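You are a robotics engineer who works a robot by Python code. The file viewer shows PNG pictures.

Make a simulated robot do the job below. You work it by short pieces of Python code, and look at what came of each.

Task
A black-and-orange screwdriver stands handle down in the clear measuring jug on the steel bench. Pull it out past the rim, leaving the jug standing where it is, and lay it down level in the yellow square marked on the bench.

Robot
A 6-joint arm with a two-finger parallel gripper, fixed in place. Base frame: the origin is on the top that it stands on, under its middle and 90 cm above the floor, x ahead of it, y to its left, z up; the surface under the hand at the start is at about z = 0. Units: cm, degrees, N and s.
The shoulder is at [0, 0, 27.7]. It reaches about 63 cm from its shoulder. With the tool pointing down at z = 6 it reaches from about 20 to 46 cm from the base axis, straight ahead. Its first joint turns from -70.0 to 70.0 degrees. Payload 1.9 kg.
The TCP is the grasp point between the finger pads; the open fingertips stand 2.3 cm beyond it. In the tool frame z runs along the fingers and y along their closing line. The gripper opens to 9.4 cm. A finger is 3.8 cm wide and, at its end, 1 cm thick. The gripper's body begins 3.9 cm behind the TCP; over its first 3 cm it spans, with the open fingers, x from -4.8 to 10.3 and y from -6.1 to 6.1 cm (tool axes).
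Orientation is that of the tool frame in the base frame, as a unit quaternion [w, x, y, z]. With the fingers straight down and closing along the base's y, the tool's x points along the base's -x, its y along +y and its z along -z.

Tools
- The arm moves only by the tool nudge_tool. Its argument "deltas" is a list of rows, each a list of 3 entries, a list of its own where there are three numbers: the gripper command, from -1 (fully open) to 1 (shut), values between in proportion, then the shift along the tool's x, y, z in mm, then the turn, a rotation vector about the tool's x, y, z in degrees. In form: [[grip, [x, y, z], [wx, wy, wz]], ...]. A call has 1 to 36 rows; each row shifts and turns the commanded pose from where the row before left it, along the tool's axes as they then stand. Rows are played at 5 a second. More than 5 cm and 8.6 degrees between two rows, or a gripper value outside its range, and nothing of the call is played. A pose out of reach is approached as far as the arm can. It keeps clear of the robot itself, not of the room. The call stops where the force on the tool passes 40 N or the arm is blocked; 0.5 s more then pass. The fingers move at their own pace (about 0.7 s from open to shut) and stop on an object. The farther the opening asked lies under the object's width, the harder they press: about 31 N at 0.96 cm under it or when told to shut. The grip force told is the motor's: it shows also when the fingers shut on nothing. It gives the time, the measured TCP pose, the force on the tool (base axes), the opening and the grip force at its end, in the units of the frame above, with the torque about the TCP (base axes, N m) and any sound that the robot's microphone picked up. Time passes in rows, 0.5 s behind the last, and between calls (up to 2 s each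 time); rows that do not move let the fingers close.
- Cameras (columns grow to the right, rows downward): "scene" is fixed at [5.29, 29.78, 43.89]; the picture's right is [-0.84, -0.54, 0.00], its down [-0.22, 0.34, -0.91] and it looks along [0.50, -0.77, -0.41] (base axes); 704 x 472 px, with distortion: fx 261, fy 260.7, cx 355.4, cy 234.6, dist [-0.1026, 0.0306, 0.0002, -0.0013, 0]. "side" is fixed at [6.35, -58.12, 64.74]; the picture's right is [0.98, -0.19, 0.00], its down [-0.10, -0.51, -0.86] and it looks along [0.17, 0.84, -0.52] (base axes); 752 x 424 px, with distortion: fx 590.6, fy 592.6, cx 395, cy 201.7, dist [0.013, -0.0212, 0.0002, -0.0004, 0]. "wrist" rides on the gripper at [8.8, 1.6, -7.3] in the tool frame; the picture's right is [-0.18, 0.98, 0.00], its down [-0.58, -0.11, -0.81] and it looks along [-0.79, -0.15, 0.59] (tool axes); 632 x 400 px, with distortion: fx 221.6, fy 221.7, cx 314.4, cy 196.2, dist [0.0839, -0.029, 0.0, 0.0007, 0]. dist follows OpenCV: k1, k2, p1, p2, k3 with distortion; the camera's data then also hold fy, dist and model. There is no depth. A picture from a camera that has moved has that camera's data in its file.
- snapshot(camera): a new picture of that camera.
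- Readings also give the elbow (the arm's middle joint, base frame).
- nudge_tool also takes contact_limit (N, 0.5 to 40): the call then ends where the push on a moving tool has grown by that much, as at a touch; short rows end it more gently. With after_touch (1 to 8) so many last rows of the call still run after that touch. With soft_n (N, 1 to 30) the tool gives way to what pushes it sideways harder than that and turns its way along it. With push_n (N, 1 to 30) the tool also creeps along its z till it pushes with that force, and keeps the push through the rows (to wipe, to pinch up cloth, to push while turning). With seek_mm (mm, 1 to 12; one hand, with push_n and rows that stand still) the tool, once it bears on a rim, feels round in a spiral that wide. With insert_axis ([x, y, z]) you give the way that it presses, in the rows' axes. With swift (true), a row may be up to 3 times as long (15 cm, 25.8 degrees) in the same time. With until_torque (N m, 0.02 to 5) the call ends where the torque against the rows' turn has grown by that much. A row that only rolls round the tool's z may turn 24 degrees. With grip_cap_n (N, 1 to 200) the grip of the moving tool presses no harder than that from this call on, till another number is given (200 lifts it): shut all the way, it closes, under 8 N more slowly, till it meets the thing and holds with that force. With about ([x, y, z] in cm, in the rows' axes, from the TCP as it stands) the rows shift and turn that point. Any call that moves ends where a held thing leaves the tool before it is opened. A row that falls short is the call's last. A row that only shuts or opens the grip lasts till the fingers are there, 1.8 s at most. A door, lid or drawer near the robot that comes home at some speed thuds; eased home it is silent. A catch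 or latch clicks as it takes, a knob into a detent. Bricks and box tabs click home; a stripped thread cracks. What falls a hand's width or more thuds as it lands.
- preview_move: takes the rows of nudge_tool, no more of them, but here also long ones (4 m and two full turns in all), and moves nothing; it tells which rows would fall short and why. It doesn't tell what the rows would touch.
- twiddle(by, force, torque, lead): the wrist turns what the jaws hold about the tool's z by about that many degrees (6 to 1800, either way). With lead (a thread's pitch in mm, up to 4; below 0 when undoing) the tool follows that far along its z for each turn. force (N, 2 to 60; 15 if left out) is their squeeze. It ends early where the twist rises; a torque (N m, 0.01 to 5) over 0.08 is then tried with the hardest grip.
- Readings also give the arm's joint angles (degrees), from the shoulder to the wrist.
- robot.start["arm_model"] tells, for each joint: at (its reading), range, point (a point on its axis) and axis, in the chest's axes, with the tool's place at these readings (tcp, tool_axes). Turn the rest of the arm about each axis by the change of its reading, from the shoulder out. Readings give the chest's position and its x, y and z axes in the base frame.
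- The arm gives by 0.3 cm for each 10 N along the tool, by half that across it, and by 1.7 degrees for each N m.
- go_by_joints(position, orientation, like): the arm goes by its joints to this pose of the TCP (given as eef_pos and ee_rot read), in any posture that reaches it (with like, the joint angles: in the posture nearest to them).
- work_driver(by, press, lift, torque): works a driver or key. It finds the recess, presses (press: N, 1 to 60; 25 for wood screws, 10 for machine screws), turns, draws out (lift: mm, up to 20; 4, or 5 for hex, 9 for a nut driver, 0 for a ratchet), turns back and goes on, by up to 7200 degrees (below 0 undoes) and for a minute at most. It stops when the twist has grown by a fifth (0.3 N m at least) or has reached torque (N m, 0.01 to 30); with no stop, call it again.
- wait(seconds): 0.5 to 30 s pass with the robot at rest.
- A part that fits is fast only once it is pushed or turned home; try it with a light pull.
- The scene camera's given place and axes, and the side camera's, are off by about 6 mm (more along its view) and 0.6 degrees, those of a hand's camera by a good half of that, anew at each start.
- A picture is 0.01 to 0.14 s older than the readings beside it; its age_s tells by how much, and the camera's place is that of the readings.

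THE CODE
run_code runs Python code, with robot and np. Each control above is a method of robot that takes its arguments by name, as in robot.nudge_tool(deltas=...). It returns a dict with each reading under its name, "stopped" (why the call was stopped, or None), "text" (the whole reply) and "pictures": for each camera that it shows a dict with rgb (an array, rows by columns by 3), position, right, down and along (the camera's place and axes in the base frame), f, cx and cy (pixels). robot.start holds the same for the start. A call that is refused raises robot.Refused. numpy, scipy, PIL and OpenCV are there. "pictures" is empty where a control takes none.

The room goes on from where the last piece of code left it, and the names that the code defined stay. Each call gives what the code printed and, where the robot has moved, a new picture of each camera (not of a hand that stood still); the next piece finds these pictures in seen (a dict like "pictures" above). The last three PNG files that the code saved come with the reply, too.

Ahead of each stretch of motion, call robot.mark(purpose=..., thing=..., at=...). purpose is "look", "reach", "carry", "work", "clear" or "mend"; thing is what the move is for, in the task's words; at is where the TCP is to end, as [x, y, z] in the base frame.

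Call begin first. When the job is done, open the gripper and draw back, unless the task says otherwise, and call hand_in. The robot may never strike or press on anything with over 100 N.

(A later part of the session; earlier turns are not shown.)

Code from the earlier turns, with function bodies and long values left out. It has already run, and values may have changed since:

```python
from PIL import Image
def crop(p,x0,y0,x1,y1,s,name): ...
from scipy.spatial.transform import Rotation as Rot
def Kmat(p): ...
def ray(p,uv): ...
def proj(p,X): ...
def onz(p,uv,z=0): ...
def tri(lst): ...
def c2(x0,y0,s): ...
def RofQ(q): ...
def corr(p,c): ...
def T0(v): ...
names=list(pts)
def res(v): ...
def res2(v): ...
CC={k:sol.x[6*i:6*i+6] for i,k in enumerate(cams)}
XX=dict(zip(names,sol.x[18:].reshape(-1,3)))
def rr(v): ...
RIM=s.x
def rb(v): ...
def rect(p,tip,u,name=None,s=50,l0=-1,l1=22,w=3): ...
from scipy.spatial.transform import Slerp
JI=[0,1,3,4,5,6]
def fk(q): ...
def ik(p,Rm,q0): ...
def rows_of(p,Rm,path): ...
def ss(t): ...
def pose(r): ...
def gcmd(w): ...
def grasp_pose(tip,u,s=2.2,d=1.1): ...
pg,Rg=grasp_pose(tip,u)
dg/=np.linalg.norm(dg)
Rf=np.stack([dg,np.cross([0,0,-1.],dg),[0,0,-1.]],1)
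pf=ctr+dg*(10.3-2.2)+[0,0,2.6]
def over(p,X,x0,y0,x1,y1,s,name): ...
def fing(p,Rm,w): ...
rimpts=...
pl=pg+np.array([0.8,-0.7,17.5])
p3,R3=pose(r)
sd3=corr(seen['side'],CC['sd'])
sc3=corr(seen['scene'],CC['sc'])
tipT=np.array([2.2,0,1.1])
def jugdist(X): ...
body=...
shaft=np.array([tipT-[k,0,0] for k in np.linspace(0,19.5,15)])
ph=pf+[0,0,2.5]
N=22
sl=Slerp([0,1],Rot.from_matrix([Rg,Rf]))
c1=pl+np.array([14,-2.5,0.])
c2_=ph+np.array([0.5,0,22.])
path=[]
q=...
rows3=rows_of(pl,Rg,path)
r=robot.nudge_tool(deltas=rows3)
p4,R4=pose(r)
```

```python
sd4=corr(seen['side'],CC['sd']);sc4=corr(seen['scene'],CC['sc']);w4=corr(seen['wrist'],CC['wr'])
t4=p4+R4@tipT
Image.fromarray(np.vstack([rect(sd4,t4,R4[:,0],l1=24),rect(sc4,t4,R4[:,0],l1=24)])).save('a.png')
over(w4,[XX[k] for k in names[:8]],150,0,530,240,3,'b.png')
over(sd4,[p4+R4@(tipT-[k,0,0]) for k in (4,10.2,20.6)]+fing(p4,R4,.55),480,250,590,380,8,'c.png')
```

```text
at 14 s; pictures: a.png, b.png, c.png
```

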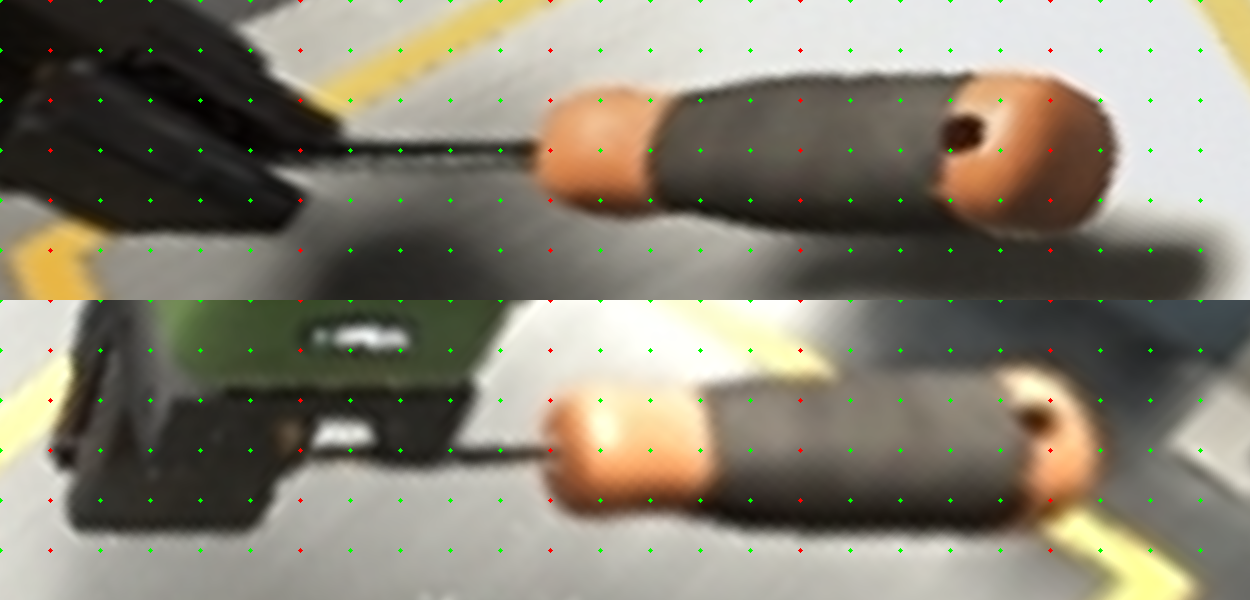

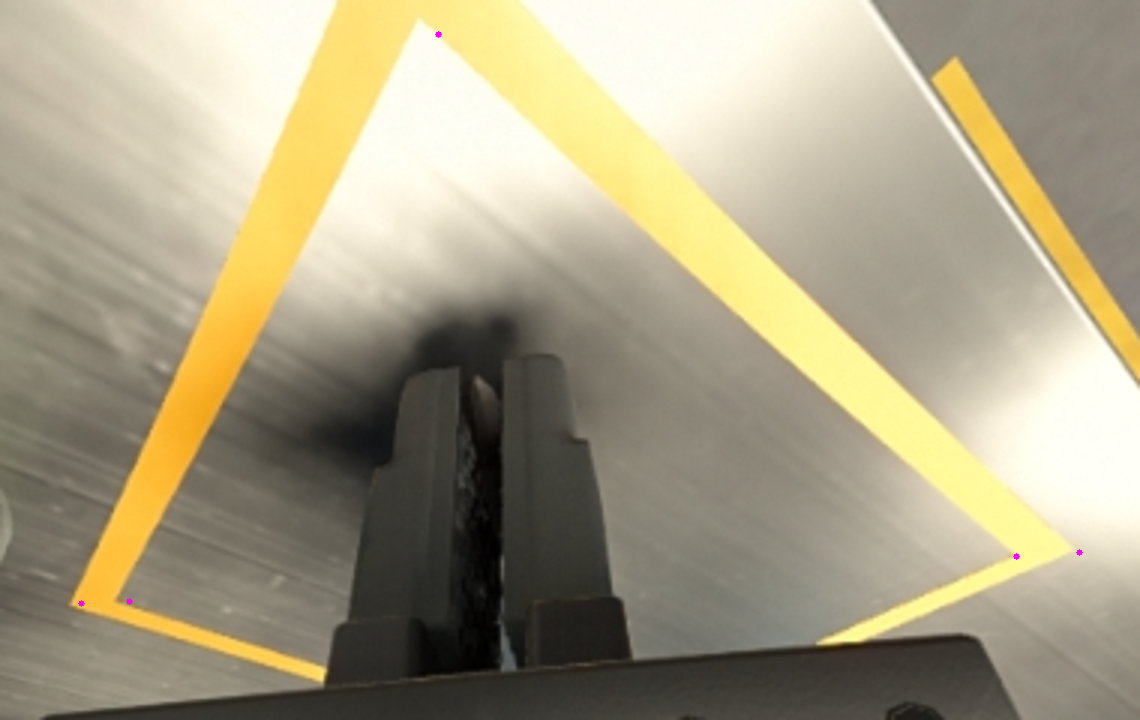

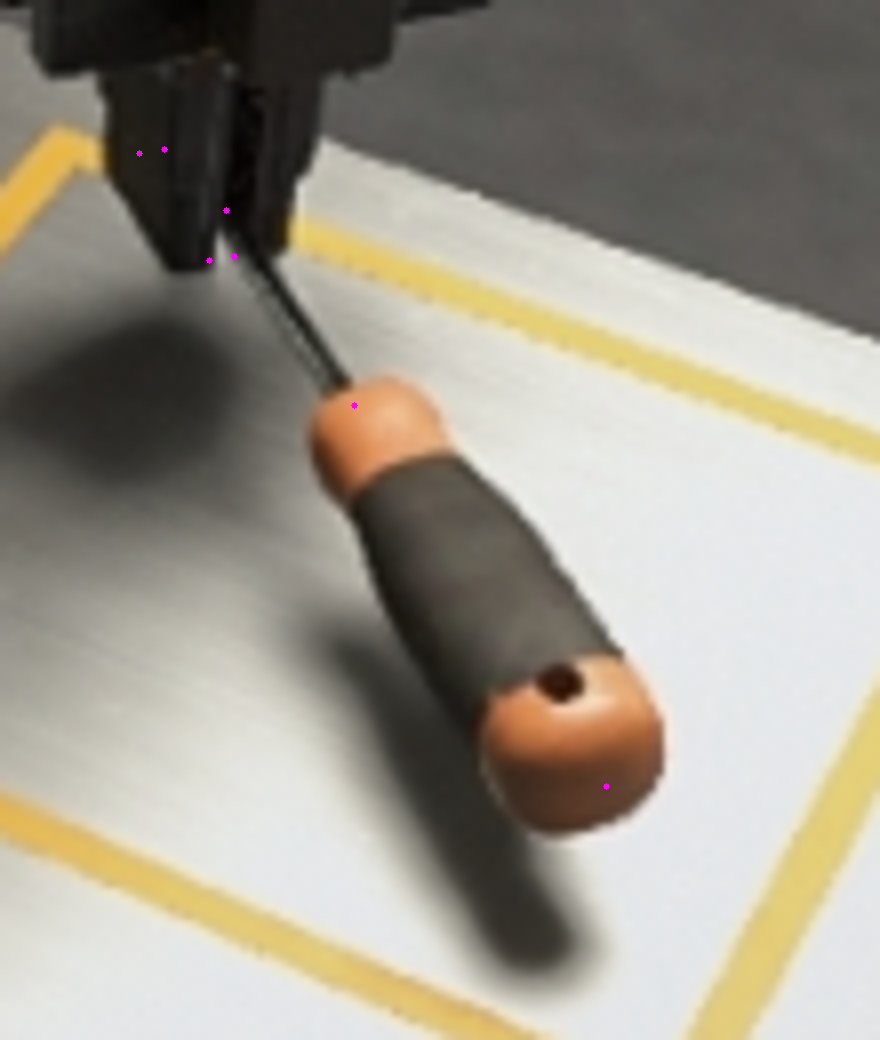

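```python
rows=[[1,[dx,0,dz],[0,0,0]] for dx,dz in [(1,5),(1,5),(1,5),(1,4.5),(0,3),(0,2),(0,1.5),(0,1),(0,0.7)]]
r=robot.nudge_tool(deltas=rows,contact_limit=3)
print(r['text'])
p5,R5=pose(r)
```

```text
t: 15.9
eef_pos: [39.37, 15.37, 2.51]
ee_rot: [0.005, 0.689, 0.725, 0.0]
ft_force: [0.4, 1.1, 0.5]
wrist_torque: [-0.2, 0.01, 0.04]
opening: 0.55
gripper_force: 31.2
joint angles: [-21.6, 77.1, 0.0, 55.2, -15.4, 55.4, 94.4]
elbow: [23.9, 9.49, 31.41]
joints allow a turn about the tool's z of: [70.0, -260.0]
chest position: [0.03, -0.08, 27.68]
chest axes: [[1.0, 0.0, 0.0], [0.0, 1.0, 0.0], [0.0, 0.0, 1.0]]
at 16 s; pictures: scene, wrist, side
```

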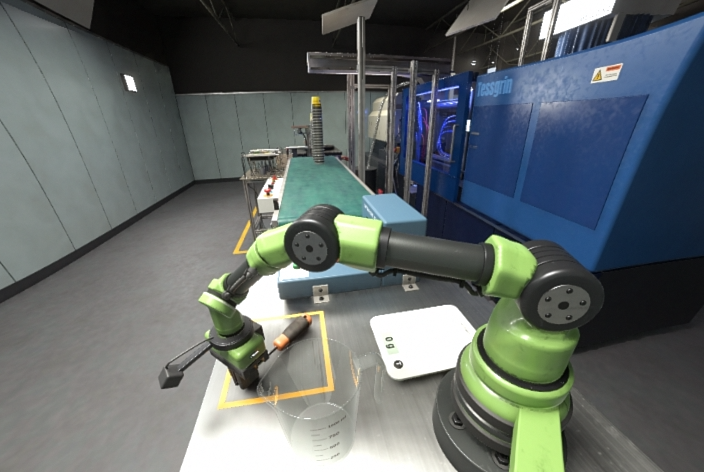

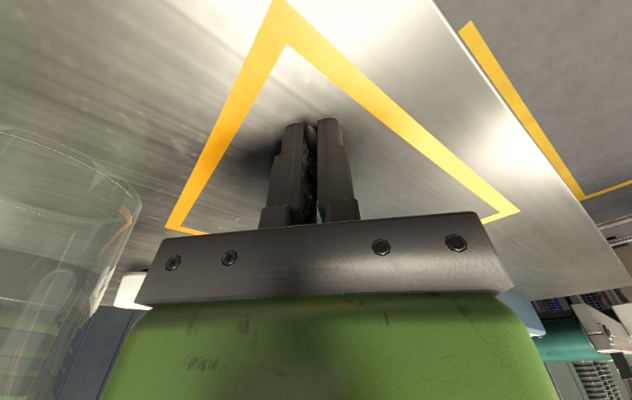

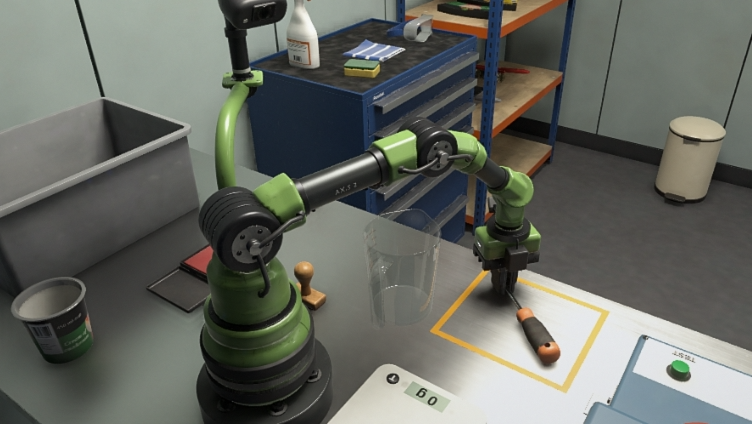

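```python
robot.mark(purpose="clear",thing="black-and-orange screwdriver",at=[float(x) for x in p5+[0,0,12]])
N=8
rows=[[gcmd(3.0),[0,0,0],[0,0,0]]]+[[float(gcmd(min(9.4,3+6.4*i/6))),[0,0,-120*float(ss(i/N)-ss((i-1)/N))],[0,0,0]] for i in range(1,N+1)]
r=robot.nudge_tool(deltas=rows)
print(r['text'])
```

```text
t: 18.4
eef_pos: [39.3, 15.3, 14.34]
ee_rot: [0.001, 0.689, 0.724, 0.002]
ft_force: [0.0, -0.3, 0.3]
wrist_torque: [0.0, 0.0, -0.01]
opening: 9.42
gripper_force: 0.0
joint angles: [-21.3, 58.8, 0.0, 60.9, -19.6, 70.8, 88.9]
elbow: [21.63, 8.68, 38.98]
joints allow a turn about the tool's z of: [80.0, -260.0]
chest position: [0.03, -0.08, 27.68]
chest axes: [[1.0, 0.0, 0.0], [0.0, 1.0, 0.0], [0.0, 0.0, 1.0]]
at 18 s; pictures: scene, wrist, side
```

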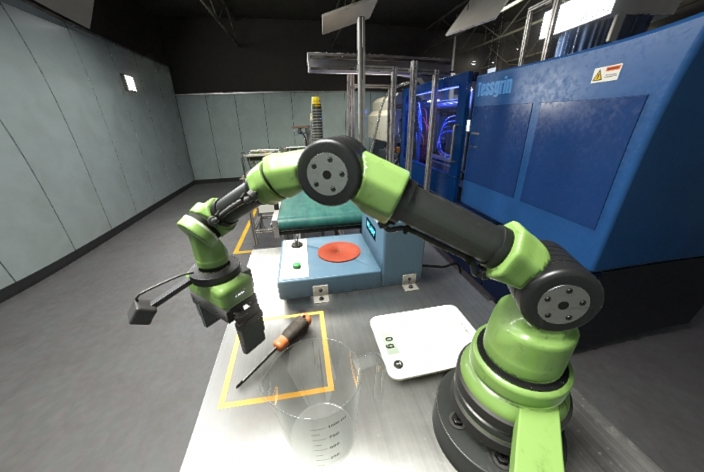

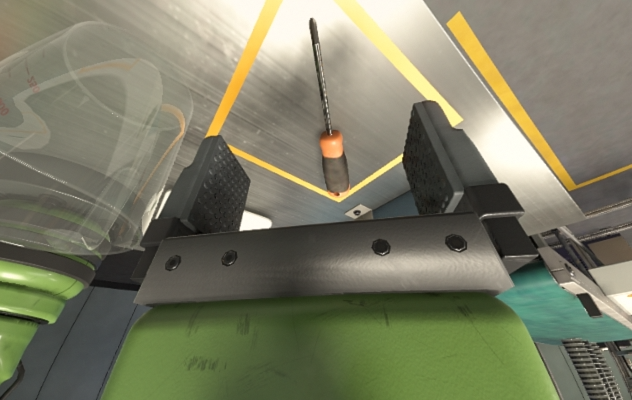

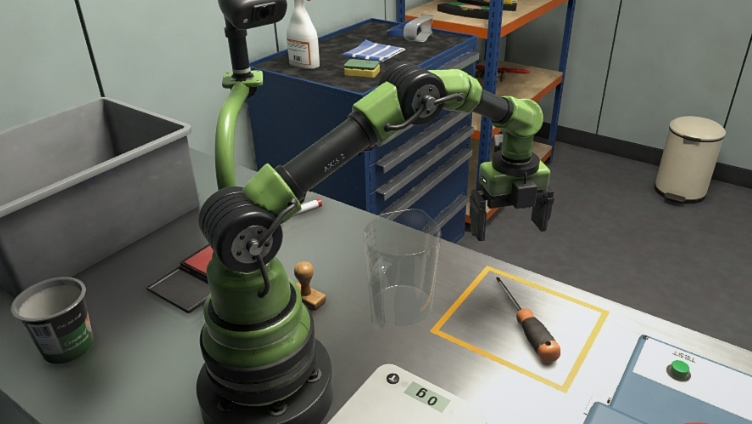

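```python
F={k:corr(robot.snapshot(camera=n)['pictures'][n],CC[k]) for k,n in [('sd','side'),('sc','scene'),('wr','wrist')]}
tf=tri([(F['sd'],(497,277)),(F['sc'],(236,387.5)),(F['wr'],(311.5,18))]);nf=tri([(F['sd'],(522,312)),(F['sc'],(277.5,347)),(F['wr'],(329.5,134))])
print(tf,nf)
t5=p5+R5@tipT;t5[2]=1.5
Image.fromarray(np.vstack([rect(F[k],t5,dg,l1=24) for k in F])).save('a.png')
over(F['sd'],rimpts+[XX[k] for k in names[:8]],350,195,620,400,4,'b.png')
over(F['sc'],rimpts,210,300,400,472,6,'c.png')
```

```text
(array([39.27, 17.55,  0.61]), array([0.15, 0.07, 0.21])) (array([39.7 ,  7.32,  1.36]), array([0.14, 0.13, 0.17]))
at 18 s; pictures: a.png, b.png, c.png
```

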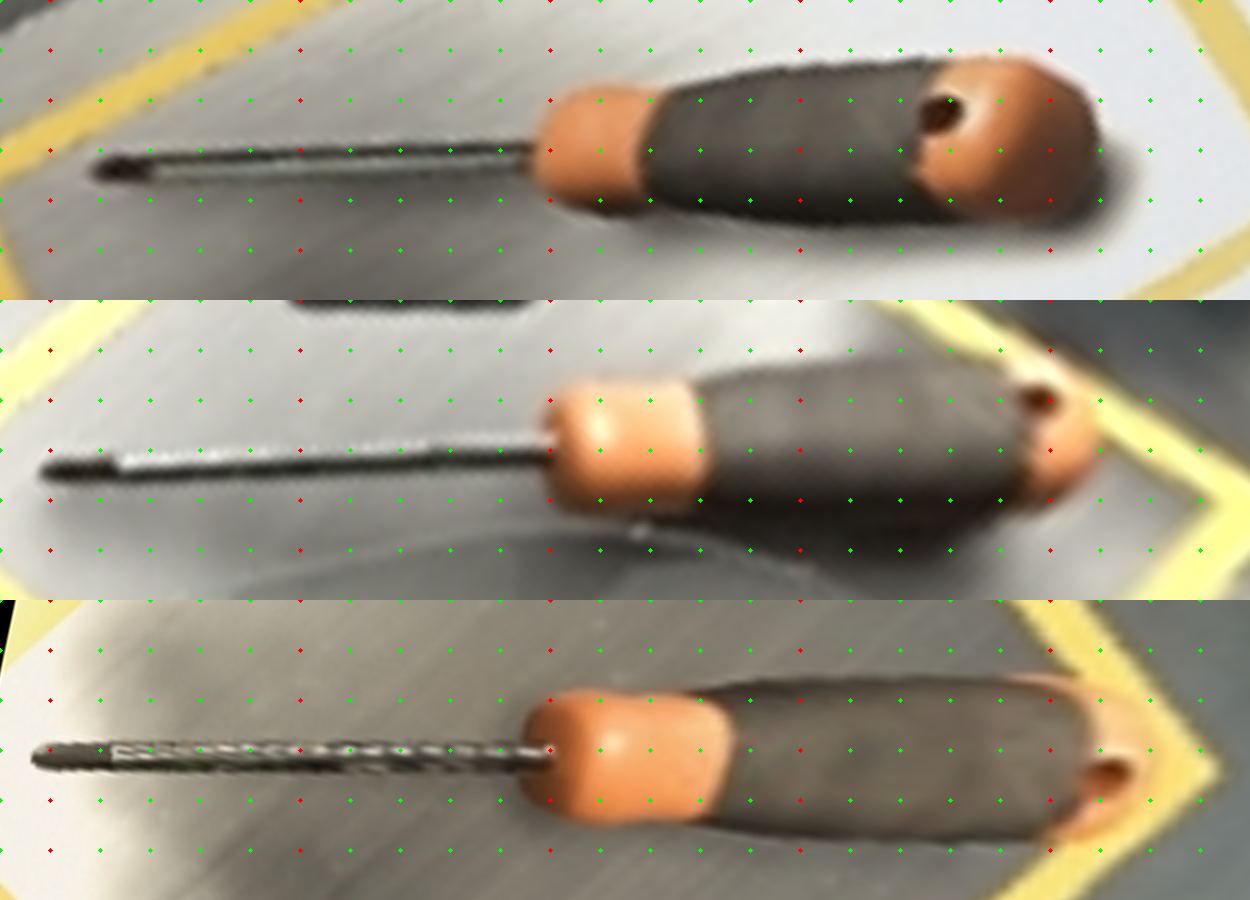

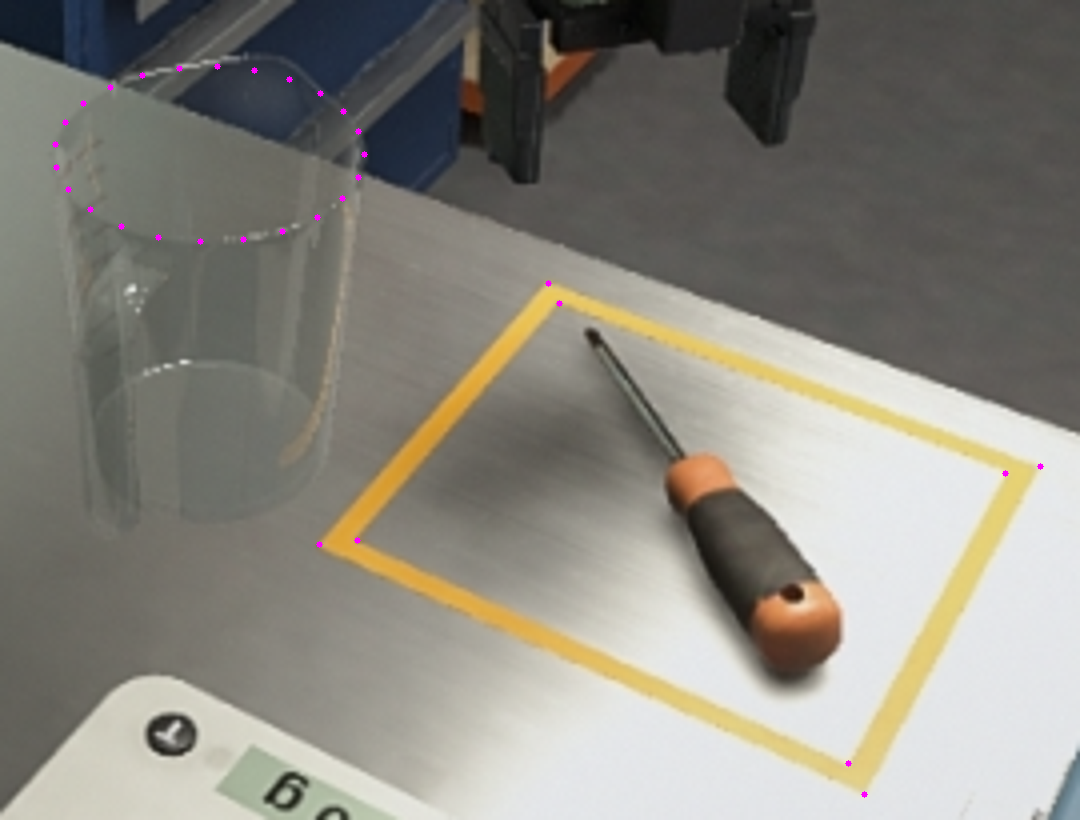

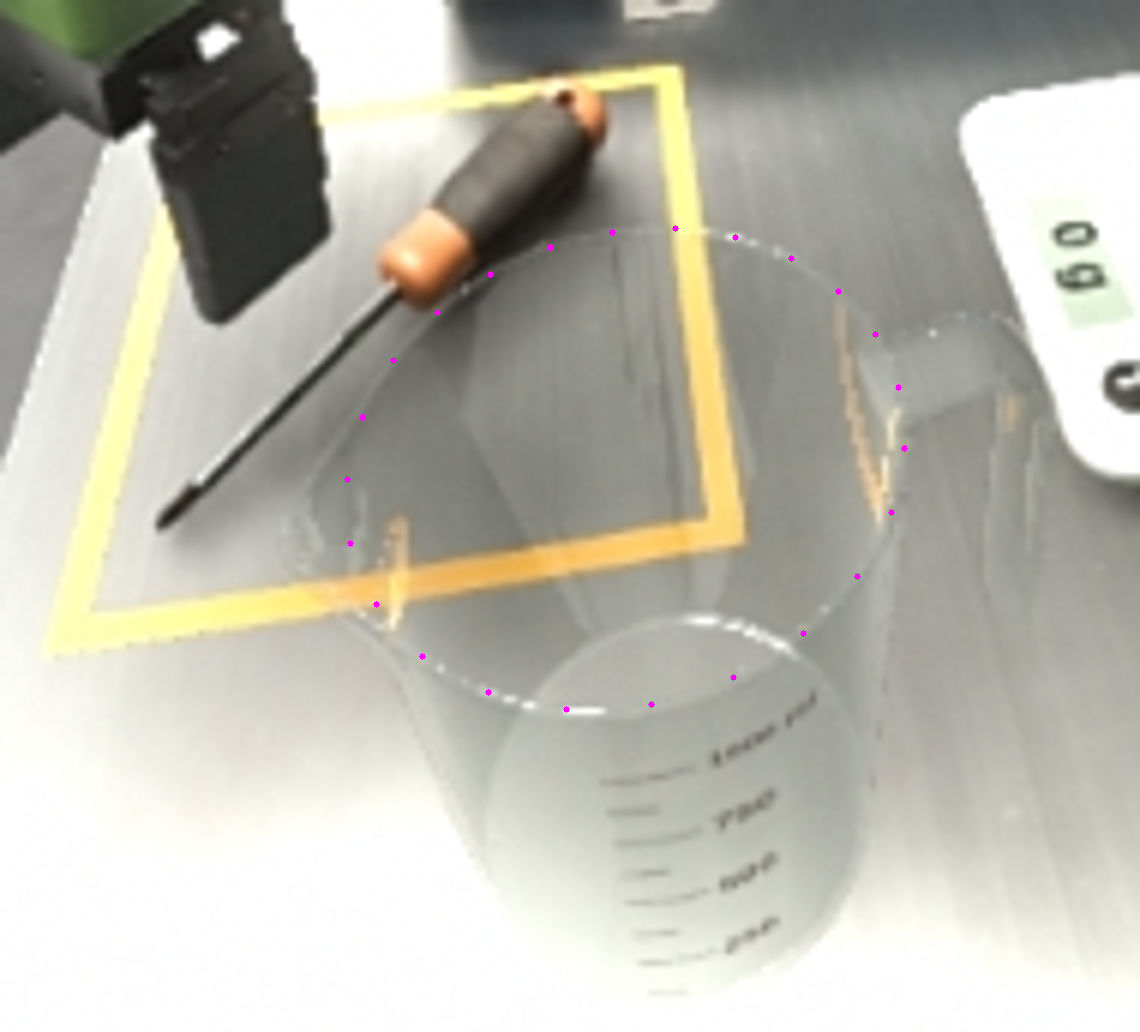

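Request:
hand_in()

```text
Handed in.
```

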